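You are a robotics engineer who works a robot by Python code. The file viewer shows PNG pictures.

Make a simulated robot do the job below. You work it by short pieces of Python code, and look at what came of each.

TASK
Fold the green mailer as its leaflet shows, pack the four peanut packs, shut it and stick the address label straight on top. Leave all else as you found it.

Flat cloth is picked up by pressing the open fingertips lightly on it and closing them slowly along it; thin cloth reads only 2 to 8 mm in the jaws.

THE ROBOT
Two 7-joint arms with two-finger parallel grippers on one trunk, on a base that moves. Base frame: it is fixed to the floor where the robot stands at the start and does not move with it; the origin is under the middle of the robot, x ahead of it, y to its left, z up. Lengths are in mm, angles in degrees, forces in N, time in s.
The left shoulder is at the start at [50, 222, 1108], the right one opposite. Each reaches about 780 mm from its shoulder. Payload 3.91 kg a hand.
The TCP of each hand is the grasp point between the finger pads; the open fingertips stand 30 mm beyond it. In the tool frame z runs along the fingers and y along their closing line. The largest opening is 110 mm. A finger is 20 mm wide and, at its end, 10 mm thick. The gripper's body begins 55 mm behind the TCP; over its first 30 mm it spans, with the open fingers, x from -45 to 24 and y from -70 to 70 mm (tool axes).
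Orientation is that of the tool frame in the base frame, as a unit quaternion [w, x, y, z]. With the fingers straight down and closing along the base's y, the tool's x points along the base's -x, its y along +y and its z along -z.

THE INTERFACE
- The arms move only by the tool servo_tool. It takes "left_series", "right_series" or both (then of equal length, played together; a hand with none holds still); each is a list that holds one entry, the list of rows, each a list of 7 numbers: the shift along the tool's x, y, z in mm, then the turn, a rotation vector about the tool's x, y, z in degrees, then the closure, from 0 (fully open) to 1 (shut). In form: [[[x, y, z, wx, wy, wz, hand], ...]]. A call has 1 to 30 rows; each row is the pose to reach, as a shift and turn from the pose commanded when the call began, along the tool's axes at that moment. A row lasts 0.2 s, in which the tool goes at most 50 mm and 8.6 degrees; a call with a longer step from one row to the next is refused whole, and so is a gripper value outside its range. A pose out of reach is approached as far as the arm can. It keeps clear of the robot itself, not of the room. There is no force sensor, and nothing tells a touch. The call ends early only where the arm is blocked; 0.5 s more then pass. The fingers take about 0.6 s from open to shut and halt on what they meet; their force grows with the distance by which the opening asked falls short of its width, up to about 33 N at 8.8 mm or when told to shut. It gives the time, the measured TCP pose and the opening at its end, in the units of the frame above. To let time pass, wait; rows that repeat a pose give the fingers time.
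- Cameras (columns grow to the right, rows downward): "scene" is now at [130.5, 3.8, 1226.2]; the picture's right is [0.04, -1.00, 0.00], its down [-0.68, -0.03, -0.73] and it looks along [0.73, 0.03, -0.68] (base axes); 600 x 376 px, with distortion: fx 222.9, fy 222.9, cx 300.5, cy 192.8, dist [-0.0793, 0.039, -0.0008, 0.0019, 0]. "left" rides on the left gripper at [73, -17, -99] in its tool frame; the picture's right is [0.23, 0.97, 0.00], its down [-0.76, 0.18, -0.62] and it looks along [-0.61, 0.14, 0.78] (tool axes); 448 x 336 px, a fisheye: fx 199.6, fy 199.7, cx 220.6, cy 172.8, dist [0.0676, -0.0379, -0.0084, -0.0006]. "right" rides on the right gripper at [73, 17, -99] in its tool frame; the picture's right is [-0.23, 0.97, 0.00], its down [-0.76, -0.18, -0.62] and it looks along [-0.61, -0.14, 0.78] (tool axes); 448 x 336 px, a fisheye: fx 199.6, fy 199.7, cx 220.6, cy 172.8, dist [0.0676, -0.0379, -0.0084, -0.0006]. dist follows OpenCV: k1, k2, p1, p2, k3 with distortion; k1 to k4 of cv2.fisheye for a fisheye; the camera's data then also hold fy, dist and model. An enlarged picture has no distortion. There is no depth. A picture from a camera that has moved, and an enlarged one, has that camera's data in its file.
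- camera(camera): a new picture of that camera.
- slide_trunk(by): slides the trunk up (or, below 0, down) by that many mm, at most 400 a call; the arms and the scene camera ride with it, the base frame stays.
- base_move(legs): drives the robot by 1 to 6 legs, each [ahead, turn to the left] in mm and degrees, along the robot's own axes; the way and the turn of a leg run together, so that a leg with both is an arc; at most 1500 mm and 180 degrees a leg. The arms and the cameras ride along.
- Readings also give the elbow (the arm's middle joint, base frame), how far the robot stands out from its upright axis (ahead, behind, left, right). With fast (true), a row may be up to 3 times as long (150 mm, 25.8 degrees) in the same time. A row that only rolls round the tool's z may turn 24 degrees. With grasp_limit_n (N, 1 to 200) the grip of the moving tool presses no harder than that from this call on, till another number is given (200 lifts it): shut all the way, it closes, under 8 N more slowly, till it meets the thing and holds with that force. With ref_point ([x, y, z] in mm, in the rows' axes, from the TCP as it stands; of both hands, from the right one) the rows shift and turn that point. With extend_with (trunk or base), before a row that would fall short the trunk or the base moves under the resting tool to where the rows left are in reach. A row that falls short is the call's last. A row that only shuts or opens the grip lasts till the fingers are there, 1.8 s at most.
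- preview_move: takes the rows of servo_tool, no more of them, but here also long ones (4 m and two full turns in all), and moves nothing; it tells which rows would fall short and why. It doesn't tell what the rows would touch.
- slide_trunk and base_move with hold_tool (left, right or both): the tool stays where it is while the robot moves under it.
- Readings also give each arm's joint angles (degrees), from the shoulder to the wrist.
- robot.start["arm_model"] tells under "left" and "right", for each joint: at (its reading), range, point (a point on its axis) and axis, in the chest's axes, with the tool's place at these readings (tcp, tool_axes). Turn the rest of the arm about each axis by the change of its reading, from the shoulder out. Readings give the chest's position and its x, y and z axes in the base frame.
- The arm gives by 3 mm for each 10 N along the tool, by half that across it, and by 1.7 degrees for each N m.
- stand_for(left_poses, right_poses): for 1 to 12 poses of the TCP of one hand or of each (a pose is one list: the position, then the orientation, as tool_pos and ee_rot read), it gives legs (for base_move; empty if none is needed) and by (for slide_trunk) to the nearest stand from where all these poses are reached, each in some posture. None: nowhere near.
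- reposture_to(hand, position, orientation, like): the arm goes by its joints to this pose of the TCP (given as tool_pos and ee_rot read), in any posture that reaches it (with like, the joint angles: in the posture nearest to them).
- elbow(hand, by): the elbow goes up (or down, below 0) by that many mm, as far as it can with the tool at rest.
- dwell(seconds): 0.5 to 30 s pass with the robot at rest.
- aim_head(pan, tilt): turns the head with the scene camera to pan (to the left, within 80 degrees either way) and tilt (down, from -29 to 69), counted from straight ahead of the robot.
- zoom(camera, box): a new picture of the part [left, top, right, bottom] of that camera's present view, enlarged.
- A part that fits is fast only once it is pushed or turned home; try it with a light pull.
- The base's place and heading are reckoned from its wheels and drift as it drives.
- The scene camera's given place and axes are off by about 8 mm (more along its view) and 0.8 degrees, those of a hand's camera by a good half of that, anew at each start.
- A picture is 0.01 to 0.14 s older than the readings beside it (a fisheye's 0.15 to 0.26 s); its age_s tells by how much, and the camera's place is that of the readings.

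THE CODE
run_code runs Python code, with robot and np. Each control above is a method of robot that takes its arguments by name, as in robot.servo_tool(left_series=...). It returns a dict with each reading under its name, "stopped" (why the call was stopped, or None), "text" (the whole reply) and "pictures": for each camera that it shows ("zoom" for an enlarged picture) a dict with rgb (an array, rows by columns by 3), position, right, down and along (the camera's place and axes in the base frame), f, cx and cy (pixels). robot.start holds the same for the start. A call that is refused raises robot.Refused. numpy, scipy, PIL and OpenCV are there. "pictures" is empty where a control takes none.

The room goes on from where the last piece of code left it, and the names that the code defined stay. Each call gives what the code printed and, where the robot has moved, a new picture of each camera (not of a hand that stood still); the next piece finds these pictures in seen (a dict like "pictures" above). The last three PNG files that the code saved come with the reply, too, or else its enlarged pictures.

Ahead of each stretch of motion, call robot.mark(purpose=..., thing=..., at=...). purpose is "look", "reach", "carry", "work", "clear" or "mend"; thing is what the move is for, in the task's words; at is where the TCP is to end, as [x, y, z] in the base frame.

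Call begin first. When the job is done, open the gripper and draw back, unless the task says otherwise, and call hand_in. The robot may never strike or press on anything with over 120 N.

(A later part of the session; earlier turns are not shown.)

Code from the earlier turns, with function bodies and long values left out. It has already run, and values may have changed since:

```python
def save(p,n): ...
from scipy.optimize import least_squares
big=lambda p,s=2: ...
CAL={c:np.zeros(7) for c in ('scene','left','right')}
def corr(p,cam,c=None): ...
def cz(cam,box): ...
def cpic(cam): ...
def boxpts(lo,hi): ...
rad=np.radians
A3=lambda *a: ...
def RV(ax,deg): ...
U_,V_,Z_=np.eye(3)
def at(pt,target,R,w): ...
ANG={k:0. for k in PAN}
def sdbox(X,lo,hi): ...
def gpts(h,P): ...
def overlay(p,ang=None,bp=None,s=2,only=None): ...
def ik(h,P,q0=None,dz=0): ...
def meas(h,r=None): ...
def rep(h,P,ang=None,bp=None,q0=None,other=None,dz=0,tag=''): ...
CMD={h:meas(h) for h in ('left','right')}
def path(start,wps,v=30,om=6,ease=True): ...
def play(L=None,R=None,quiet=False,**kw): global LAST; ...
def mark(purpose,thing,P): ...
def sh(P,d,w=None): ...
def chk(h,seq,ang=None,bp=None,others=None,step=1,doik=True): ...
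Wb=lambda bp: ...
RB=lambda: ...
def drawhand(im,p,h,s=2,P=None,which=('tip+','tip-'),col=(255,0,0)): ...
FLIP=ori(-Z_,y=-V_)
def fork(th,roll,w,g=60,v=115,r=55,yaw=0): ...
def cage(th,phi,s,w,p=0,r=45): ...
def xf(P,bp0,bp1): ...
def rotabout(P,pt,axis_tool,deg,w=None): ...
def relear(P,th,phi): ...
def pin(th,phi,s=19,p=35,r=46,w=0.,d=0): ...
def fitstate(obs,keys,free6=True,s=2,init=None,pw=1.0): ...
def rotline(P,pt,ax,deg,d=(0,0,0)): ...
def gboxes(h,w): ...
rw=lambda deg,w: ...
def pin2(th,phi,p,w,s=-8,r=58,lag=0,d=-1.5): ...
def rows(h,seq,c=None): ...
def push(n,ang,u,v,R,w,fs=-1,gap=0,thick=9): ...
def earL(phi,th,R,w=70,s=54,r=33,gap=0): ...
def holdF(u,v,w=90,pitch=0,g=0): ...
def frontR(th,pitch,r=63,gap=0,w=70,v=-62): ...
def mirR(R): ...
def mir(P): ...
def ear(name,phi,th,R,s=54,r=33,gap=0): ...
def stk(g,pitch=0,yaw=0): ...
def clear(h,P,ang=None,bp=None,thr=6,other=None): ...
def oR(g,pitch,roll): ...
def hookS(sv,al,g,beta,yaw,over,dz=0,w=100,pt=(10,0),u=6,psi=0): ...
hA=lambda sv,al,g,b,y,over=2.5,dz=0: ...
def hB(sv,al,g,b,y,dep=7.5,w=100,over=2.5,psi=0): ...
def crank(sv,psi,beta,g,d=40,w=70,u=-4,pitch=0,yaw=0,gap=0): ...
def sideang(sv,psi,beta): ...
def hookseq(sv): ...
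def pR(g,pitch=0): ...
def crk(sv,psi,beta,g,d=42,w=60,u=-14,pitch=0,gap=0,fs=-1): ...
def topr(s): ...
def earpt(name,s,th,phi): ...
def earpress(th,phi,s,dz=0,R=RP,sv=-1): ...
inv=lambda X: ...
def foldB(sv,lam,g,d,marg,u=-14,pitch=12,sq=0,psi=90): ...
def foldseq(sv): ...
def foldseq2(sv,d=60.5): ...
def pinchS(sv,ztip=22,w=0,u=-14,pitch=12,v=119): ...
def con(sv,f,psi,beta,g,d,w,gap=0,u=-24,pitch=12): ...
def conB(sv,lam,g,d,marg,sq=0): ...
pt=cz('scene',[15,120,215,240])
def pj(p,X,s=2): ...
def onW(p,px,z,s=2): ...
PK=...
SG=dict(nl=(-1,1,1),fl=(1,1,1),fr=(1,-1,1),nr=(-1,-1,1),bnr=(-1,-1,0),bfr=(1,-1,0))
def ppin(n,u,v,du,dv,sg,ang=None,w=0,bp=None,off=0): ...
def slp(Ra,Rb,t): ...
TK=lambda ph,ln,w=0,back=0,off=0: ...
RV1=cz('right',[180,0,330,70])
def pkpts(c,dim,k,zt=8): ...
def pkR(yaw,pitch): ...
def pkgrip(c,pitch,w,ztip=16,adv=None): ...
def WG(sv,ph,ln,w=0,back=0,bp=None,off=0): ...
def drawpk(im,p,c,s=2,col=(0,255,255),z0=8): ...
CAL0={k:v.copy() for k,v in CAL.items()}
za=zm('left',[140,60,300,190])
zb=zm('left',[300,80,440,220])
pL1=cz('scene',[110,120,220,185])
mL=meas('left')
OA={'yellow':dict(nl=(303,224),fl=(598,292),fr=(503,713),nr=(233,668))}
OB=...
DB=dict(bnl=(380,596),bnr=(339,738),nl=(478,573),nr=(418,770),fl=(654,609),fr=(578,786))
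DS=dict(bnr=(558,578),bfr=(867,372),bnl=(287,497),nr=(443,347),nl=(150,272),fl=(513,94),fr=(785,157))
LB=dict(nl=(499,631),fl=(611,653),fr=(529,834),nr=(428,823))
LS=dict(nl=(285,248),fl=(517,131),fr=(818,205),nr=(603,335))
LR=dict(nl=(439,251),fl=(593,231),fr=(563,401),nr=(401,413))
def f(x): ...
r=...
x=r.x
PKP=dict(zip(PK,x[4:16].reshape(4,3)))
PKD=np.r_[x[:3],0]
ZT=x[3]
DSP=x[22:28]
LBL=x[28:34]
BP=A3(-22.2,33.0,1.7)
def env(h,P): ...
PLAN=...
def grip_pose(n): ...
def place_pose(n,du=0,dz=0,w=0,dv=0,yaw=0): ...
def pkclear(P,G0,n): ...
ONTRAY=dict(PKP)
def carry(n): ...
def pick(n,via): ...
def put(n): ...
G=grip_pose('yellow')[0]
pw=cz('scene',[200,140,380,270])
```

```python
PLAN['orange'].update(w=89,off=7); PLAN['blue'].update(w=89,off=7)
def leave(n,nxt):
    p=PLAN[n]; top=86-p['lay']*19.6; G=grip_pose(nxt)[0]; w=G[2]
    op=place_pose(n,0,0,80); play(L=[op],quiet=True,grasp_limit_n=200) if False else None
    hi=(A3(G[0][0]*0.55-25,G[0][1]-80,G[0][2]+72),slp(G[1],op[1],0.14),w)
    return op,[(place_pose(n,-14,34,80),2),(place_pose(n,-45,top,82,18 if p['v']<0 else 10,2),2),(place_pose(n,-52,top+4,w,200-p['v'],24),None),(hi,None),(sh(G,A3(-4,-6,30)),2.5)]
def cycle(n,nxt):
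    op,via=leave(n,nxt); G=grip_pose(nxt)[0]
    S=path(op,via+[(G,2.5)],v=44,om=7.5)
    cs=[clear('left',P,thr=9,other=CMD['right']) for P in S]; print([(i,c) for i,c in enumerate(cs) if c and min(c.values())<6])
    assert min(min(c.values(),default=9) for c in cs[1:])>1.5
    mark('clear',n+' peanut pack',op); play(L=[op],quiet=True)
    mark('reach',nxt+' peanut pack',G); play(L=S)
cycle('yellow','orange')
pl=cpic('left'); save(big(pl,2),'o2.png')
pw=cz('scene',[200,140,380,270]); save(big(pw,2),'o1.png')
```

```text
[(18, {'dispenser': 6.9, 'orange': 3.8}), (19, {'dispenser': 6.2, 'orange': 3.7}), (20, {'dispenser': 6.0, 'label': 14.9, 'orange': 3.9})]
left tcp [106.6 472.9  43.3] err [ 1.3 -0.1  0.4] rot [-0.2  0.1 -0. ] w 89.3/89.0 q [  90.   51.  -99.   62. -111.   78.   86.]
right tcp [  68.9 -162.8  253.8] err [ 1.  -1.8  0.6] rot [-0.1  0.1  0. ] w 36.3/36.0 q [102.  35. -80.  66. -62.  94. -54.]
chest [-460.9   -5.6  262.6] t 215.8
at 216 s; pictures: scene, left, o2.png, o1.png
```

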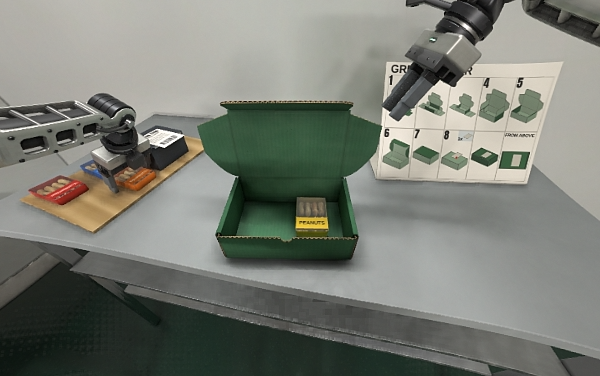

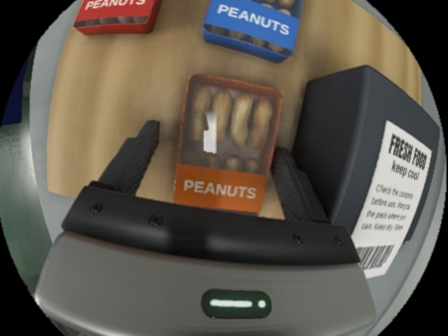

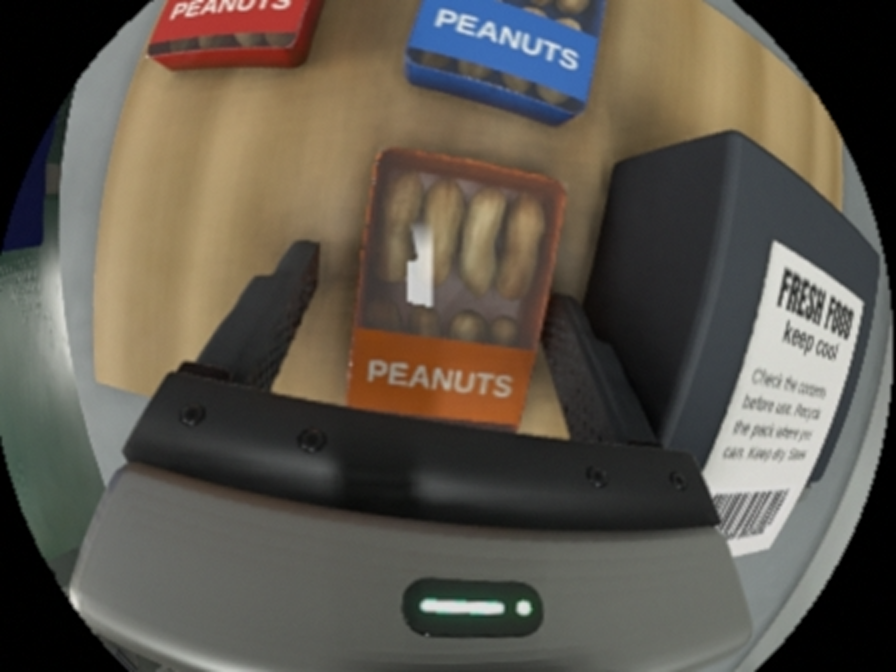

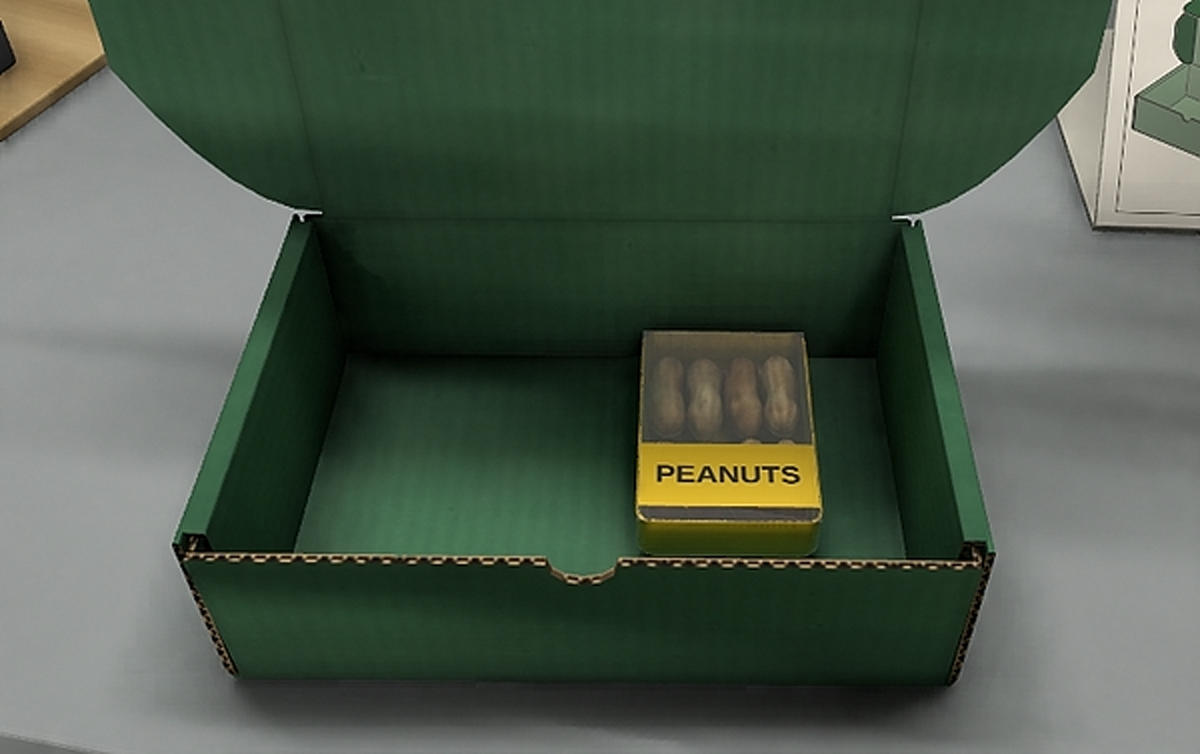

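```python
for h in (19.4,22,25):
    a=onW(pw,(643,331),3+h); b=onW(pw,(804,333),3+h); c=onW(pw,(822,521),3+h); d=onW(pw,(636,519),3+h); print(h,inv(a),inv(b),inv(c),inv(d),'bottom px',pj(pw,A3(*((c+d)/2)[:2],3))[0])
LCam1=cz('left',[330,100,448,290])
G=grip_pose('orange')[0]; mark('reach','orange peanut pack',G)
play(L=[sh(G,(0,0,0),0)],grasp_limit_n=12)
if 62<meas('left')[2]<70: put('orange')
pw=cz('scene',[200,140,380,270]); save(big(pw,2),'o1.png')
```

```text
19.4 [ 72.4 -13.7  22.4] [ 72.2 -81.4  22.4] [-26.4 -81.   22.4] [-26.4 -13.5  22.4] bottom px [727.  552.4]
22 [ 69.7 -13.8  25. ] [ 69.5 -81.   25. ] [-28.4 -80.6  25. ] [-28.5 -13.6  25. ] bottom px [726.7 556.9]
25 [ 66.5 -13.9  28. ] [ 66.3 -80.5  28. ] [-30.7 -80.1  28. ] [-30.8 -13.7  28. ] bottom px [726.4 562. ]
left tcp [106.7 472.9  43.1] err [ 1.4 -0.   0.2] rot [-0.2  0.1 -0. ] w 67.7/0.0 q [  90.   51.  -99.   62. -111.   78.   86.]
right tcp [  68.9 -162.8  253.7] err [ 1.  -1.8  0.5] rot [-0.2  0.1  0.1] w 36.3/36.0 q [102.  35. -80.  66. -62.  94. -54.]
chest [-460.8   -5.6  262.6] t 217.8
worst clearance 8.9
left tcp [-13.3  78.   36.8] err [-0.  -1.3 -0.5] rot [-0.1 -0.2  0.2] w 67.6/0.0 q [  92.   32. -102.  115. -119.   78.   91.]
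right tcp [  68.9 -162.8  253.8] err [ 1.  -1.8  0.6] rot [-0.1  0.1  0. ] w 36.3/36.0 q [102.  35. -80.  66. -62.  94. -54.]
chest [-460.4   -7.   263.4] t 222.2
at 222 s; pictures: scene, left, o1.png
```

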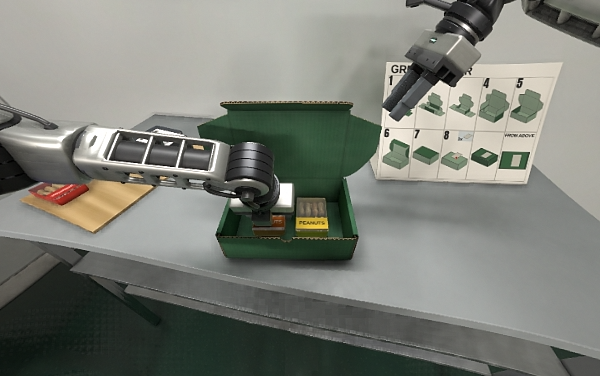

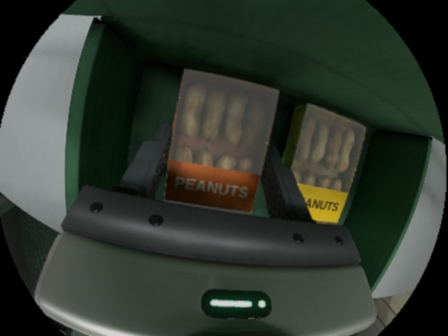

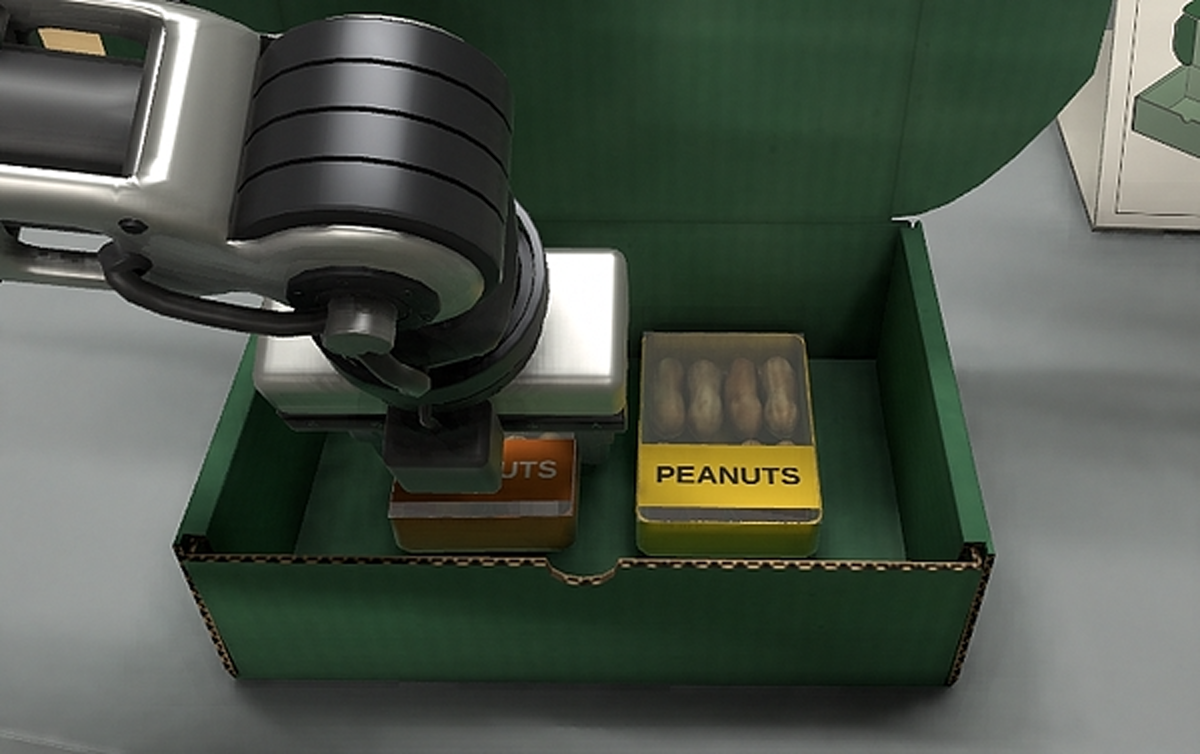

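```python
def place_pose(n,du=0,dz=0,w=0,dv=0,yaw=0):
    p=PLAN[n]; G,zt,adv=grip_pose(n); z=zt-ZT+3+0.4+p['lay']*21.3
    return at((0,0,30),RB()@A3(20+adv+du,p['v']+dv,z+dz)+A3(BP[0],BP[1],0),RB()@RV(Z_,yaw)@RV(V_,-p['pi'])@FLIP,w)
cycle('orange','red')
save(big(cpic('left'),2),'o2.png')
G=grip_pose('red')[0]
play(L=[sh(G,(0,0,0),0)],grasp_limit_n=12)
if 62<meas('left')[2]<70: put('red')
pw=cz('scene',[200,140,380,270]); save(big(pw,2),'o1.png')
```

```text
[]
left tcp [ 52.2 624.8  41. ] err [ 0.8 -0.7 -0.9] rot [-0.1  0.1  0.1] w 83.7/84.0 q [  88.   64. -102.   58. -117.   67.   76.]
right tcp [  69.  -162.7  253.7] err [ 1.1 -1.7  0.5] rot [-0.1  0.1  0. ] w 36.3/36.0 q [102.  35. -80.  66. -62.  94. -54.]
chest [-460.4   -7.   263.6] t 227.7
left tcp [ 52.  624.7  41. ] err [ 0.6 -0.8 -0.9] rot [-0.1  0.1  0.1] w 67.4/0.0 q [  88.   64. -102.   58. -117.   67.   76.]
right tcp [  68.9 -162.8  253.7] err [ 1.  -1.8  0.5] rot [-0.2  0.1  0.1] w 36.3/36.0 q [102.  35. -80.  66. -62.  94. -54.]
chest [-460.4   -7.   263.6] t 229.6
worst clearance 9
left tcp [-14.2 -13.   58.1] err [-0.4 -0.2  0.4] rot [0.1 0.1 0.1] w 67.4/0.0 q [  93.   14. -102.  109. -124.   84.  102.]
right tcp [  69.  -162.7  253.8] err [ 1.1 -1.7  0.6] rot [-0.1  0.1  0. ] w 36.3/36.0 q [102.  35. -79.  66. -62.  94. -54.]
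chest [-460.1   -6.2  263.1] t 234.9
at 235 s; pictures: scene, left, o2.png, o1.png
```

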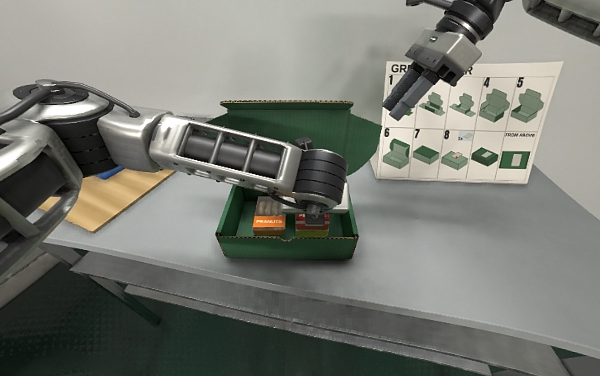

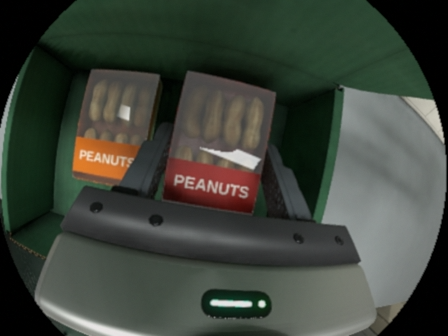

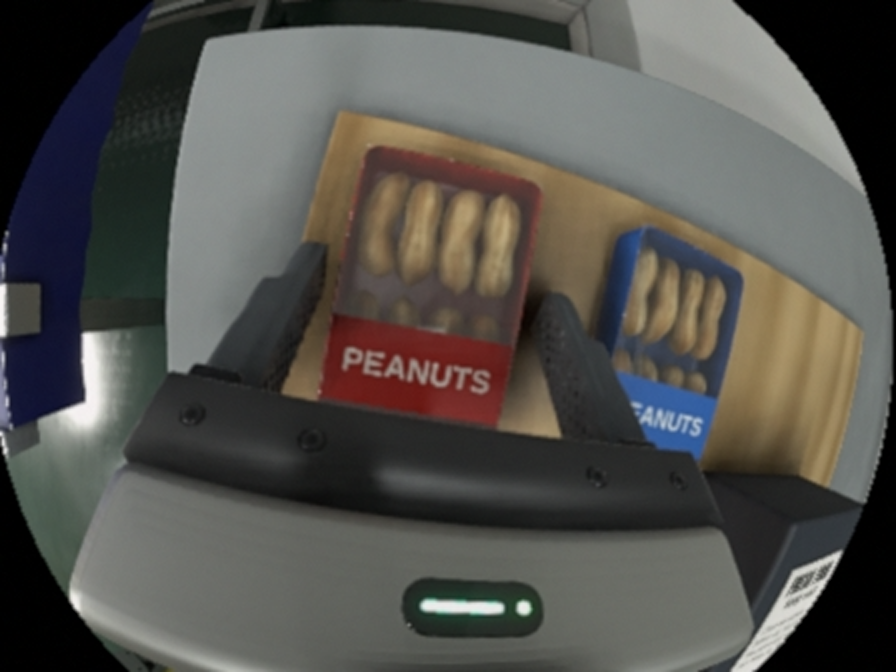

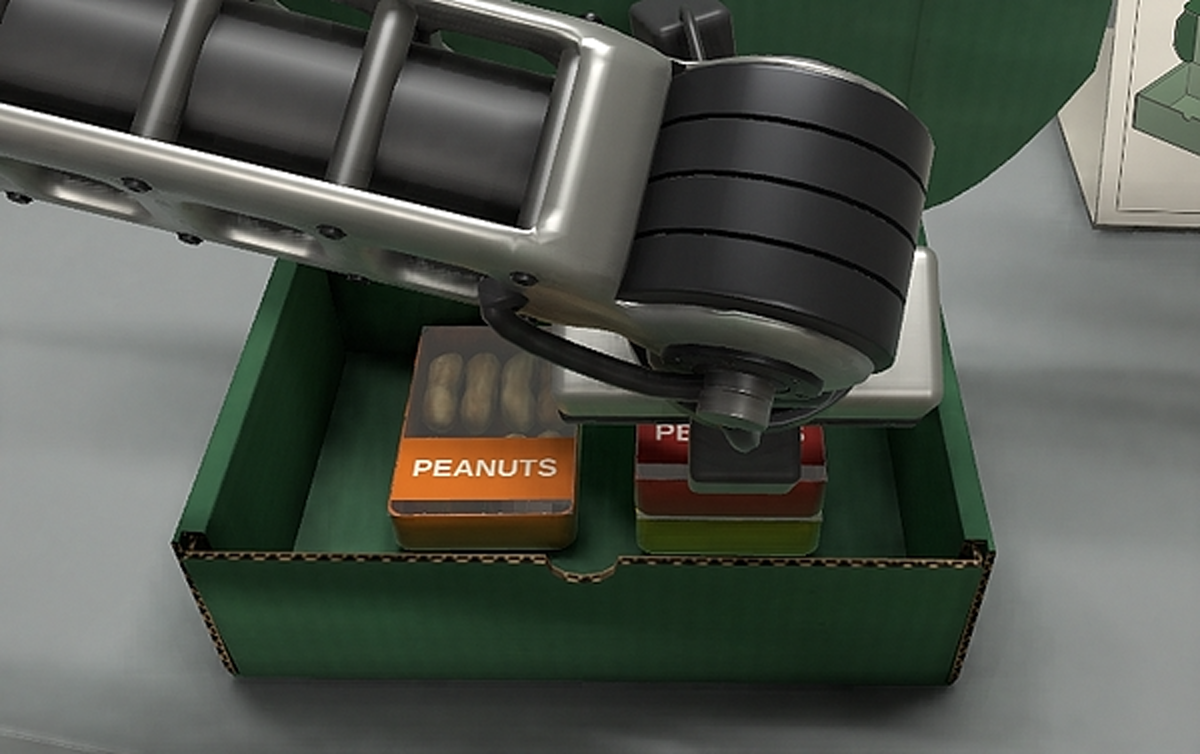

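```python
cycle('red','blue')
save(big(cpic('left'),2),'o2.png')
G=grip_pose('blue')[0]; m=meas('left')
if np.linalg.norm(m[0]-G[0])<4:
    play(L=[sh(G,(0,0,0),0)],grasp_limit_n=12)
    if 62<meas('left')[2]<70: put('blue')
pw=cz('scene',[200,140,380,270]); save(big(pw,2),'o1.png')
```

```text
[(23, {'dispenser': 9.6, 'blue': 3.9}), (24, {'dispenser': 8.2, 'blue': 4.3}), (25, {'dispenser': 8.0, 'blue': 4.5})]
left tcp [147.1 587.9  40.1] err [ 1.4 -0.1 -0.4] rot [-0.3  0.2  0.1] w 89.2/89.0 q [  84.   42. -100.   31. -120.   60.   73.]
right tcp [  69.  -162.8  253.7] err [ 1.1 -1.8  0.5] rot [-0.2  0.1  0.1] w 36.3/36.0 q [102.  35. -80.  67. -62.  94. -54.]
chest [-459.9   -6.5  264.6] t 241.2
left tcp [147.2 587.8  40. ] err [ 1.5 -0.2 -0.5] rot [-0.3  0.2  0.1] w 67.4/0.0 q [  84.   42. -100.   31. -120.   60.   73.]
right tcp [  68.9 -162.8  253.7] err [ 1.  -1.8  0.5] rot [-0.2  0.1  0.1] w 36.3/36.0 q [102.  35. -80.  67. -62.  94. -54.]
chest [-459.9   -6.5  264.6] t 243.1
worst clearance 8.3
left tcp [-19.   80.   57.3] err [0.1 0.9 1.1] rot [-0.3  0.2  0.3] w 67.4/0.0 q [  92.   32. -106.  125. -139.   84.  103.]
right tcp [  69.  -162.8  253.7] err [ 1.1 -1.8  0.5] rot [-0.1  0.1  0. ] w 36.3/36.0 q [102.  35. -79.  66. -61.  94. -54.]
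chest [-460.3   -5.3  260.5] t 248.1
at 248 s; pictures: scene, left, o2.png, o1.png
```

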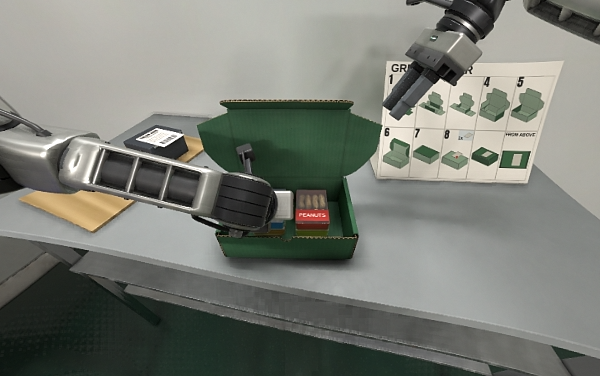

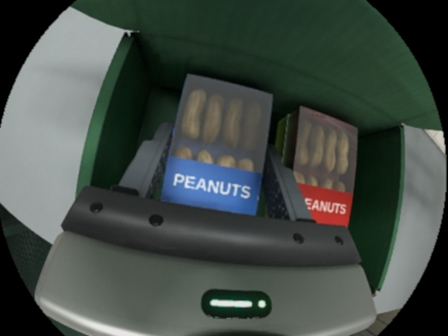

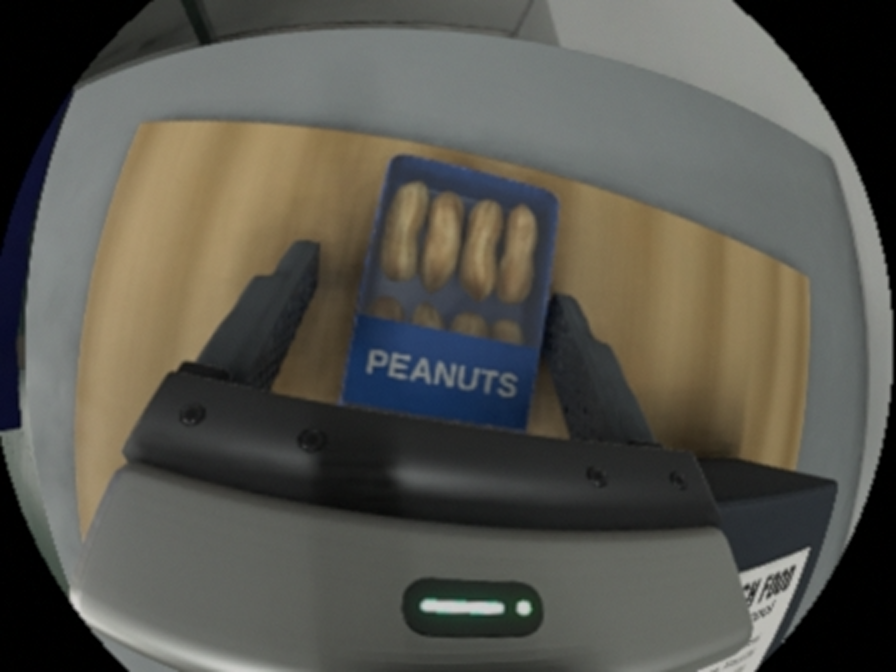

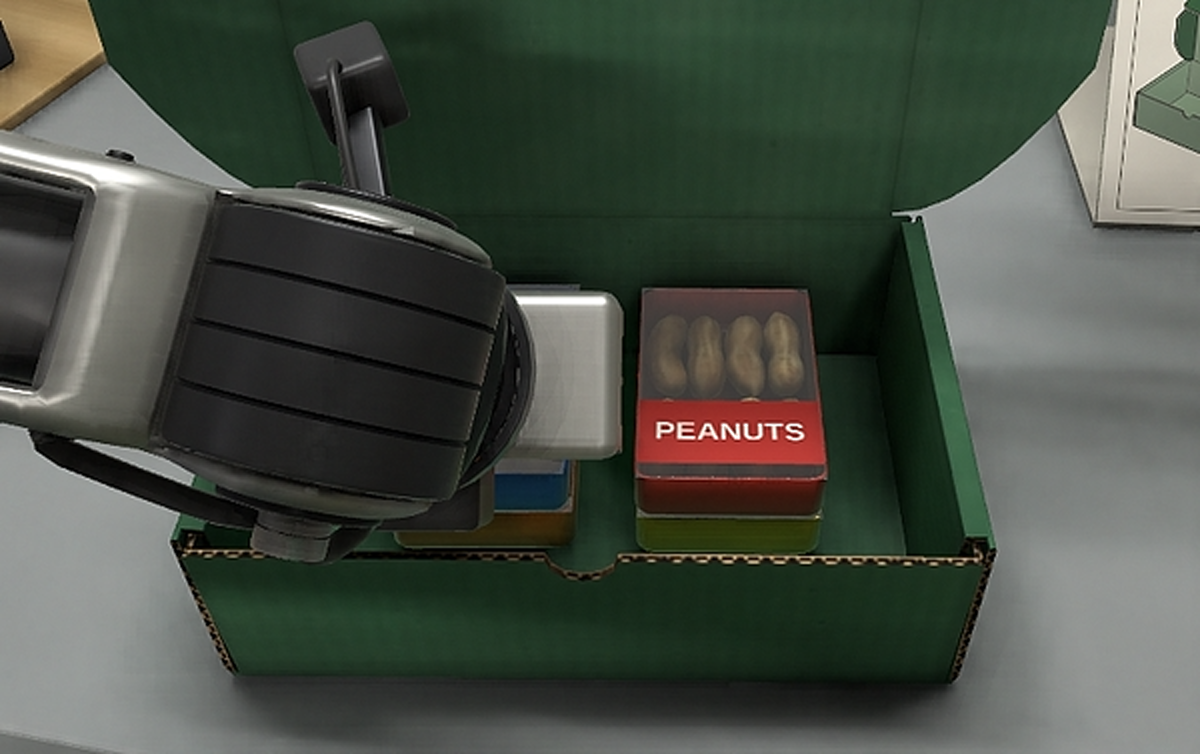

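```python
de=33
def WG(sv,ph,ln,w=0,back=0,bp=None,off=0):
    n='wL' if sv>0 else 'wR'
    return ppin(n,154+86+back*np.cos(rad(de)),sv*(112.3+38+back*np.sin(rad(de))),-np.cos(rad(de)),-sv*np.sin(rad(de)),sv,{n:ph,'lid':ln},w,bp,off)
def shifted(d): return BP+A3(d*np.cos(rad(BP[2])),d*np.sin(rad(BP[2])),0)
ANG.update(wL=2,wR=0,tuck=61)
op=place_pose('blue',0,0,80); WL0=WG(1,2,0,36,66); WR0=WG(-1,0,0,36,66)
wp=[(place_pose('blue',-8,32,80),2),(place_pose('blue',-34,74,72,26,-4),2),((A3(-25,205,200),slp(op[1],WL0[1],0.4),52.),5),((WL0[0]+A3(-26,18,10),slp(op[1],WL0[1],0.88),38.),5.5),(WL0,2)]
SL=path(op,wp,v=44,om=7.5); print(len(SL)); chk('left',SL,None,others=[CMD['right']],step=2)
q=None;qr=None
for ph,ln,d,bk,w in [(0,0,0,0,3),(30,0,0,0,3),(60,0,0,0,3),(97,0,0,0,3),(97,8,8,0,3),(97,18,35,0,3),(97,28,72,0,3),(97,38.5,105,0,3),(93,38.5,105,52,24)]:
    a={'wL':ph,'wR':ph,'lid':ln}; bp=shifted(d); L=WG(1,ph,ln,w,bk,bp); R=WG(-1,ph,ln,w,bk,bp)
    q,e=ik('left',L,q if q is not None else [80,35,-75,70,-60,90,130]); qr,er=ik('right',R,qr)
    print((ph,ln,d),np.round(L[0]),np.round(q),round(e,1),np.round(qr),round(er,1),{k:v for k,v in clear('left',L,a,bp,thr=14,other=R).items() if not k.endswith('wL')},env('right',R))
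```

```text
17
0 tcp [-21.4  79.   68.5] q [  93.   32. -104.  126. -137.   85.  103.] err 0.0 {}
2 tcp [-40.3  86.9 107.4] q [  98.   35. -101.  132. -131.   88.  101.] err 0.0 {}
4 tcp [-52.4 120.8 144.3] q [ 103.   47.  -97.  138. -124.   83.   89.] err 0.0 {}
6 tcp [-41.8 163.7 172.7] q [ 106.   62.  -94.  136. -112.   71.   62.] err 0.0 {}
8 tcp [-26.9 201.4 196.9] q [107.  71. -90. 127. -94.  65.  28.] err 0.0 {}
10 tcp [-11.7 226.6 221.2] q [106.  71. -86. 115. -77.  68.  -1.] err 0.0 {}
12 tcp [  6.6 247.4 243.8] q [105.  67. -83.  99. -65.  78. -26.] err 0.0 {}
14 tcp [ 27.4 255.8 253.4] q [104.  59. -81.  84. -59.  88. -45.] err 0.0 {}
16 tcp [ 52.7 237.8 243.4] q [102.  50. -81.  72. -58.  93. -56.] err 0.0 {}
(0, 0, 0) [ 56. 202. 188.] [ 82.  46. -60.  78. 108. -95. 128.] 0.0 [ 94.  36. -80.  74. -63.  84. -52.] 0.0 {} {}
(30, 0, 0) [ 29. 194. 189.] [ 80.  56. -59. 101.  97. -81. 167.] 0.0 [ 97.  46. -83.  98. -77.  69.  -9.] 0.0 {} {}
(60, 0, 0) [  9. 173. 189.] [ 145.   44. -146.  105.  136.  -42.  171.] 53.4 [101.  43. -85. 111. -97.  73.  39.] 0.0 {} {}
(97, 0, 0) [  4. 139. 189.] [ 138.   40. -146.   98.  154.  -36.  171.] 166.2 [ 106.   27.  -90.  109. -106.   91.   87.] 0.0 {'body/tuck': 4.1} {}
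(97, 8, 8) [ -4. 139. 181.] [ 136.   46. -146.  106.  152.  -21.  171.] 169.6 [ 105.   28.  -92.  116. -116.   90.   94.] 0.0 {'body/tuck': 4.1} {}
(97, 18, 35) [  6. 140. 168.] [ 117.   53. -146.  139.  163.   65.  134.] 128.6 [ 103.   28.  -97.  120. -130.   89.  100.] 0.0 {'body/tuck': 4.1} {}
(97, 28, 72) [ 29. 140. 152.] [ 26.  -0. -21. 128. 163.  99.  22.] 0.0 [ 100.   27. -102.  120. -146.   88.  105.] 0.0 {'body/tuck': 4.1} {}
(97, 38.5, 105) [ 50. 141. 133.] [ 19.   4. -22. 126. 159.  79.  29.] 0.0 [  96.   25. -109.  117. -163.   88.  112.] 0.0 {'body/tuck': 4.1} {}
(93, 38.5, 105) [  1. 142. 150.] [ 16.   6. -24. 137. 160.  86.  24.] 0.0 [  99.   27. -109.  129. -161.   94.  111.] 0.0 {} {}
at 248 s; pictures: none, as the robot has not moved
```

```python
de=35
WL0=WG(1,2,0,36,66); WR0=WG(-1,0,0,36,66)
wp[-1]=(WL0,2); wp[-2]=((WL0[0]+A3(-26,18,10),slp(op[1],WL0[1],0.88),38.),5.5)
SL=path(op,wp,v=44,om=7.5)
q=[102,50,-81,72,-58,93,-56];qr=None; ok=True
for ph,ln,d,bk,w in [(0,0,0,0,3),(30,0,0,0,3),(60,0,0,0,3),(96,0,0,0,3),(96,8,8,0,3),(96,18,35,0,3),(96,28,72,0,3),(96,38,105,0,3),(93,38,105,52,24)]:
    a={'wL':ph,'wR':ph,'lid':ln}; bp=shifted(d); L=WG(1,ph,ln,w,bk,bp); R=WG(-1,ph,ln,w,bk,bp)
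    q,e=ik('left',L,q); qr,er=ik('right',R,qr); ok&=e<1 and er<1
    print((ph,ln,d),np.round(L[0]),np.round(q),round(e,1),np.round(qr),round(er,1),{k:v for k,v in clear('left',L,a,bp,thr=14,other=R).items() if not k.endswith('wL')})
print([(i,c) for i,c in enumerate(clear('left',P,thr=8) for P in SL) if c])
if ok:
    mark('clear','blue peanut pack',op); play(L=[op],quiet=True)
    mark('reach','left wing of the lid',WL0); play(L=SL,grasp_limit_n=200)
    pw=cz('scene',[190,70,420,270]); save(overlay(pw),'o1.png')
    pl=cpic('left'); save(drawhand(overlay(pl,only=['wL']),pl,'left'),'o2.png')
    pr=cpic('right'); save(drawhand(overlay(pr,only=['wR']),pr,'right'),'o3.png')
```

```text
(0, 0, 0) [ 56. 203. 187.] [ 95.  50. -82.  78. -59.  85. -57.] 0.0 [ 94.  37. -80.  74. -62.  83. -53.] 0.0 {}
(30, 0, 0) [ 28. 195. 188.] [ 98.  60. -84. 102. -73.  69. -16.] 0.0 [ 96.  47. -82.  99. -77.  68.  -9.] 0.0 {}
(60, 0, 0) [  9. 174. 189.] [101.  59. -85. 118. -96.  71.  34.] 0.0 [  99.   44.  -84.  113. -100.   72.   40.] 0.0 {}
(96, 0, 0) [  3. 140. 189.] [ 105.   43.  -89.  119. -109.   91.   84.] 0.0 [ 104.   27.  -89.  111. -109.   91.   87.] 0.0 {'body/tuck': 8.5}
(96, 8, 8) [ -4. 140. 180.] [ 103.   44.  -91.  126. -119.   90.   90.] 0.0 [ 103.   28.  -91.  118. -119.   91.   94.] 0.0 {'body/tuck': 8.5}
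(96, 18, 35) [  6. 140. 167.] [ 100.   45.  -95.  130. -135.   89.   96.] 0.0 [ 101.   28.  -96.  122. -133.   90.  100.] 0.0 {'body/tuck': 8.5}
(96, 28, 72) [ 28. 141. 151.] [  96.   44. -101.  129. -153.   87.  100.] 0.0 [  98.   27. -102.  121. -149.   89.  105.] 0.0 {'body/tuck': 8.5}
(96, 38, 105) [ 50. 142. 133.] [ 113.   33. -130.  126. -163.   81.  126.] 0.0 [  99.   24. -113.  118. -163.   87.  115.] 0.0 {'body/tuck': 8.5}
(93, 38, 105) [  0. 142. 149.] [ 117.   35. -131.  137. -162.   87.  125.] 0.0 [ 102.   26. -113.  129. -161.   94.  115.] 0.0 {}
[]
left tcp [ 54.7 242.1 240.9] err [ 2.2  1.5 -0.7] rot [-0.2  0.   0. ] w 35.5/36.0 q [103.  52. -86.  73. -54.  90. -59.]
right tcp [  68.8 -162.7  253.8] err [ 0.9 -1.7  0.6] rot [-0.1  0.1  0. ] w 36.3/36.0 q [102.  35. -80.  67. -62.  94. -54.]
chest [-459.3   -5.   265.6] t 252.5
at 252 s; pictures: scene, left, o1.png, o2.png, o3.png
```

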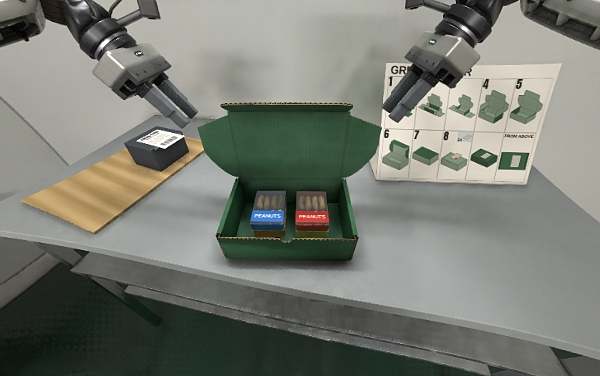

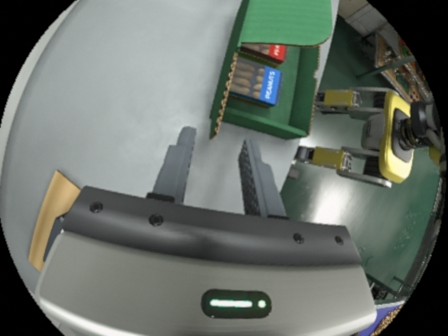

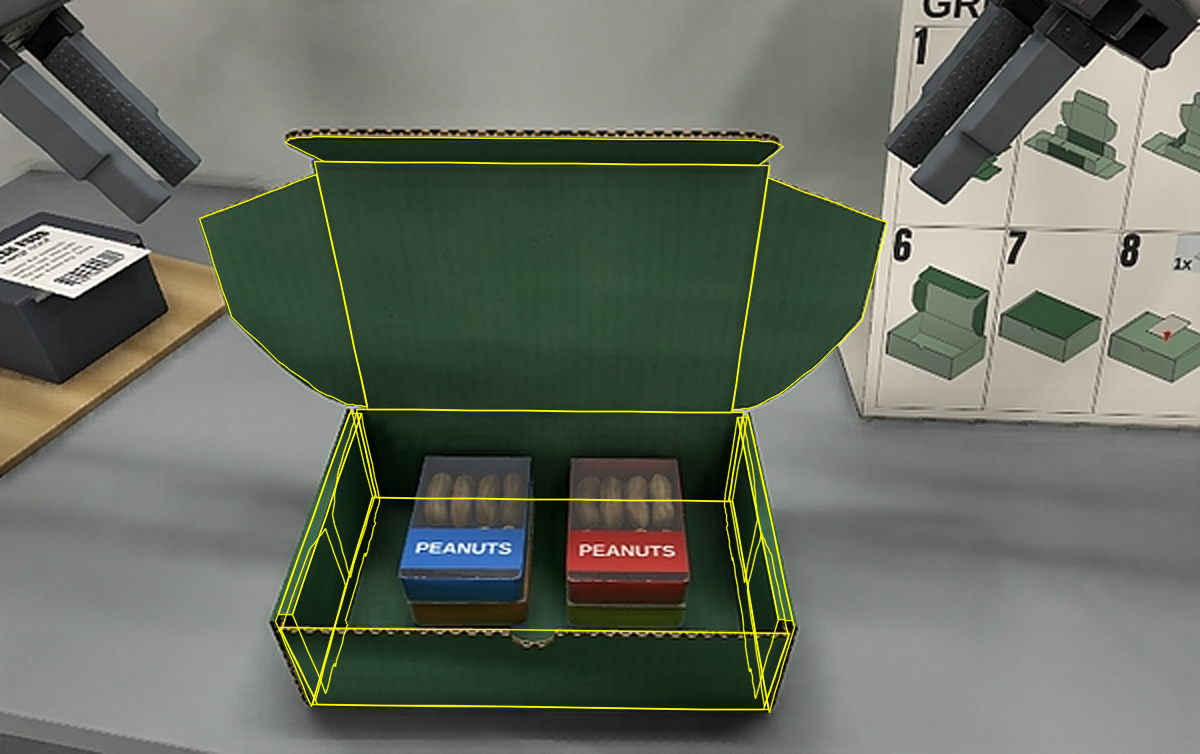

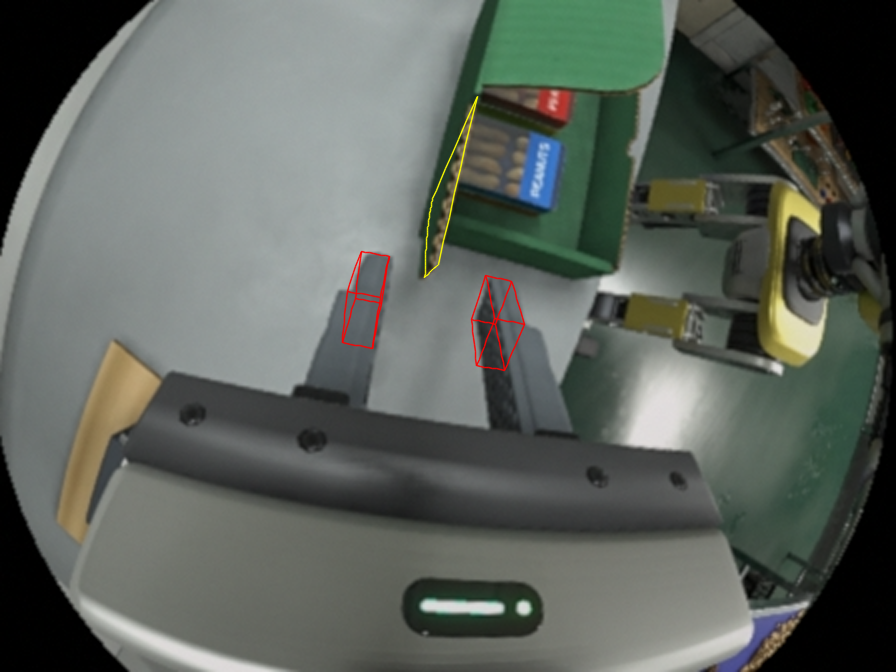

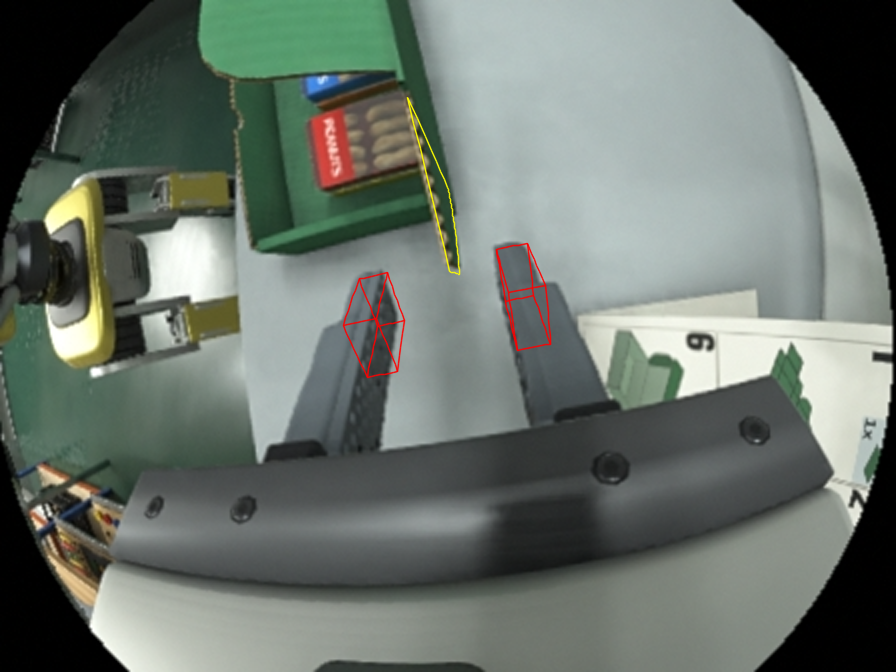

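```python
ANG.update(tuck=59)
def both(fn): return fn(1),fn(-1)
SL=path(CMD['left'],[(WG(1,1,0,26),3.5)]); SR=path(CMD['right'],[(WG(-1,0,0,26),3.5)])
mark('reach','wings of the lid',SL[-1]); play(L=SL,R=SR,quiet=True)
FA=[(0,0),(20,3),(48,3.6),(75,3.5),(96,3.3)]
SL,SR=both(lambda s:[WG(s,0.5,0,8),WG(s,0.5,0,0)]+path(WG(s,0.5,0),[(WG(s,ph,0),n) for ph,n in FA[1:]]))
print(len(SL),len(SR)); assert len(SL)==len(SR)
mark('work','wings of the lid',SL[-1]); play(L=SL,R=SR)
a={'wL':96,'wR':96}
pw=cz('scene',[190,70,420,270]); save(overlay(pw,a),'o1.png')
pl=cz('left',[130,20,330,220]); save(overlay(pl,a,only=['wL','iL','sL']),'o2.png')
pr=cz('right',[120,20,320,220]); save(overlay(pr,a,only=['wR','iR','sR']),'o3.png')
```

```text
16 16
left tcp [  2.4 140.2 189.1] err [-0.1 -0.1  0.4] rot [-0.1 -0.5 -0.4] w 2.4/0.0 q [ 115.   42. -102.  120. -105.   82.   86.]
right tcp [  9.2 -72.4 188.8] err [0.3 0.3 0.1] rot [ 0.2 -0.4  0.1] w 2.1/0.0 q [ 110.   27.  -96.  112. -107.   86.   89.]
chest [-460.7   -4.5  264.4] t 257.4
at 257 s; pictures: scene, right, left, o1.png, o2.png, o3.png
```

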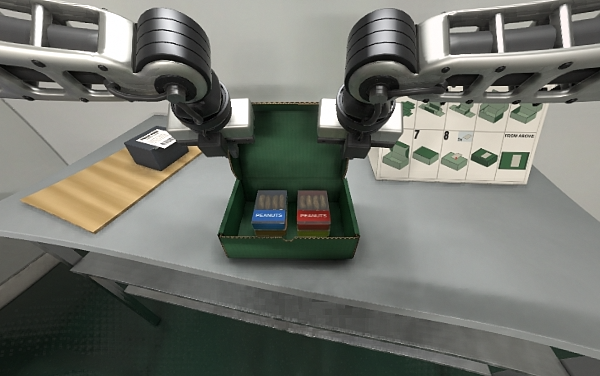

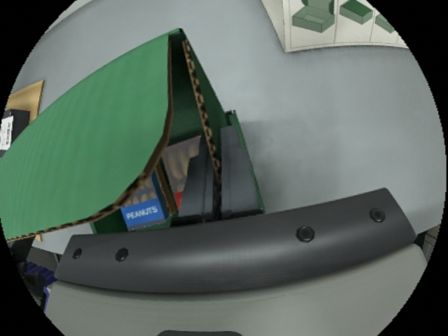

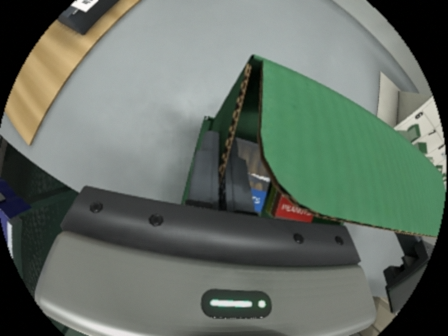

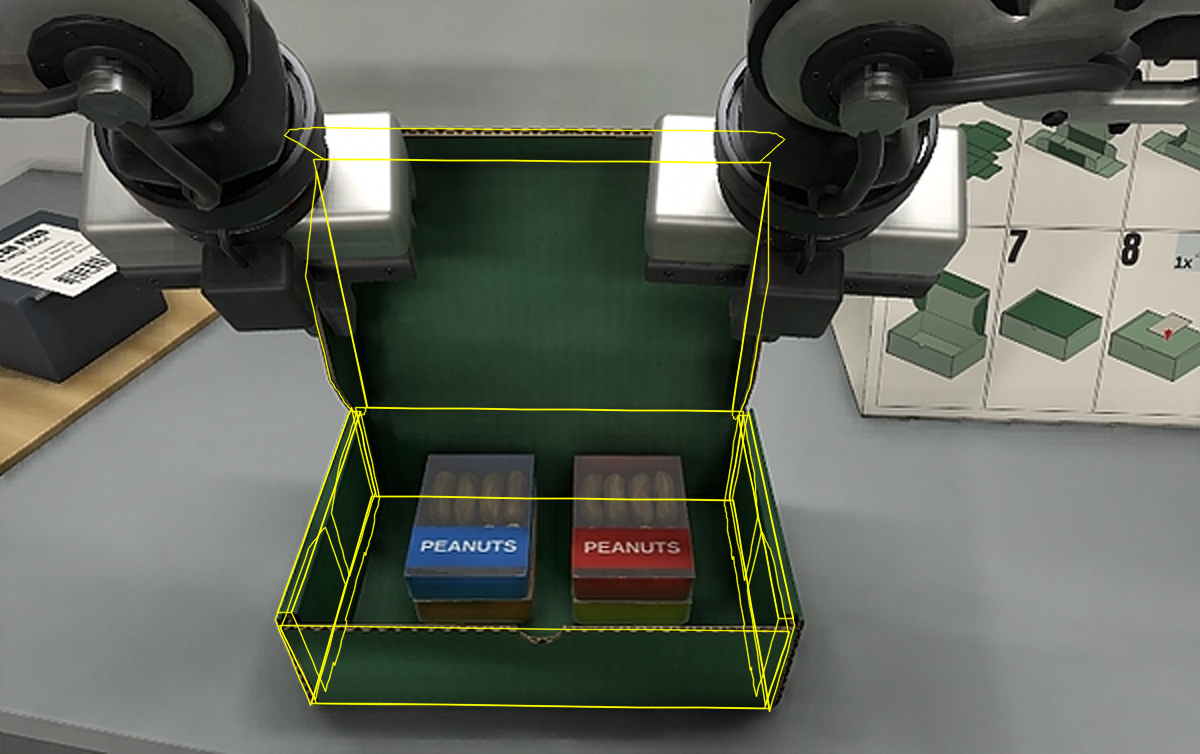

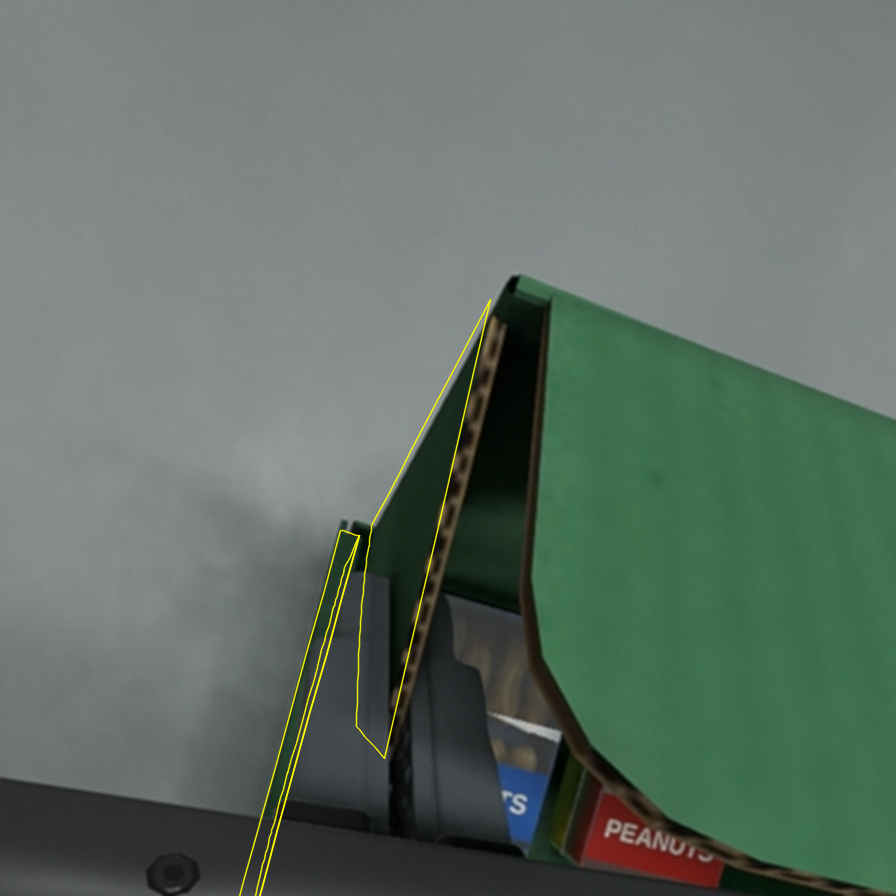

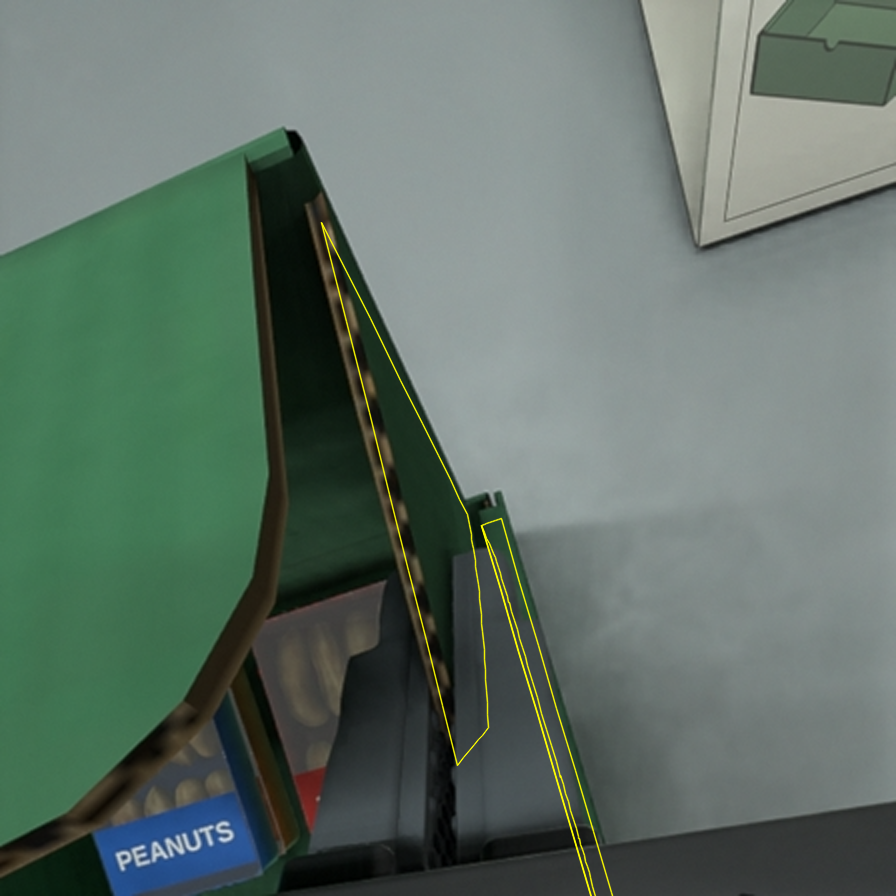

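```python
FB=[(8,8,2),(18,35,2.5),(28,72,2.5),(38,105,3)]
SL,SR=both(lambda s:path(WG(s,96,0),[(sh(WG(s,96,ln,0,0,shifted(d)),(0,0,0.8)),n) for ln,d,n in FB]))
t=robot.preview_move(left_series=[rows('left',SL)],right_series=[rows('right',SR)])['text']; print(t[:400])
if 'every row is in reach' in t:
    mark('work','lid of the mailer',SL[-1]); play(L=SL,R=SR)
    BP=shifted(105); ANG.update(wL=96,wR=96,lid=38)
    pw=cz('scene',[200,100,400,240]); save(overlay(pw),'o1.png'); save(big(pw,2),'o2.png')
```

```text
every row is in reach
left tcp [ 50.6 142.1 133.8] err [0.8 0.4 0.3] rot [ 0.   0.  -0.3] w 2.3/0.0 q [ 112.   34. -129.  126. -164.   81.  124.]
right tcp [ 56.5 -72.8 132.3] err [ 0.4 -1.5 -1.2] rot [-0.3  0.1  0.2] w 2.2/0.0 q [ 101.   23. -115.  118. -162.   86.  116.]
chest [-459.9   -6.   263.1] t 259.9
at 260 s; pictures: scene, right, left, o1.png, o2.png
```

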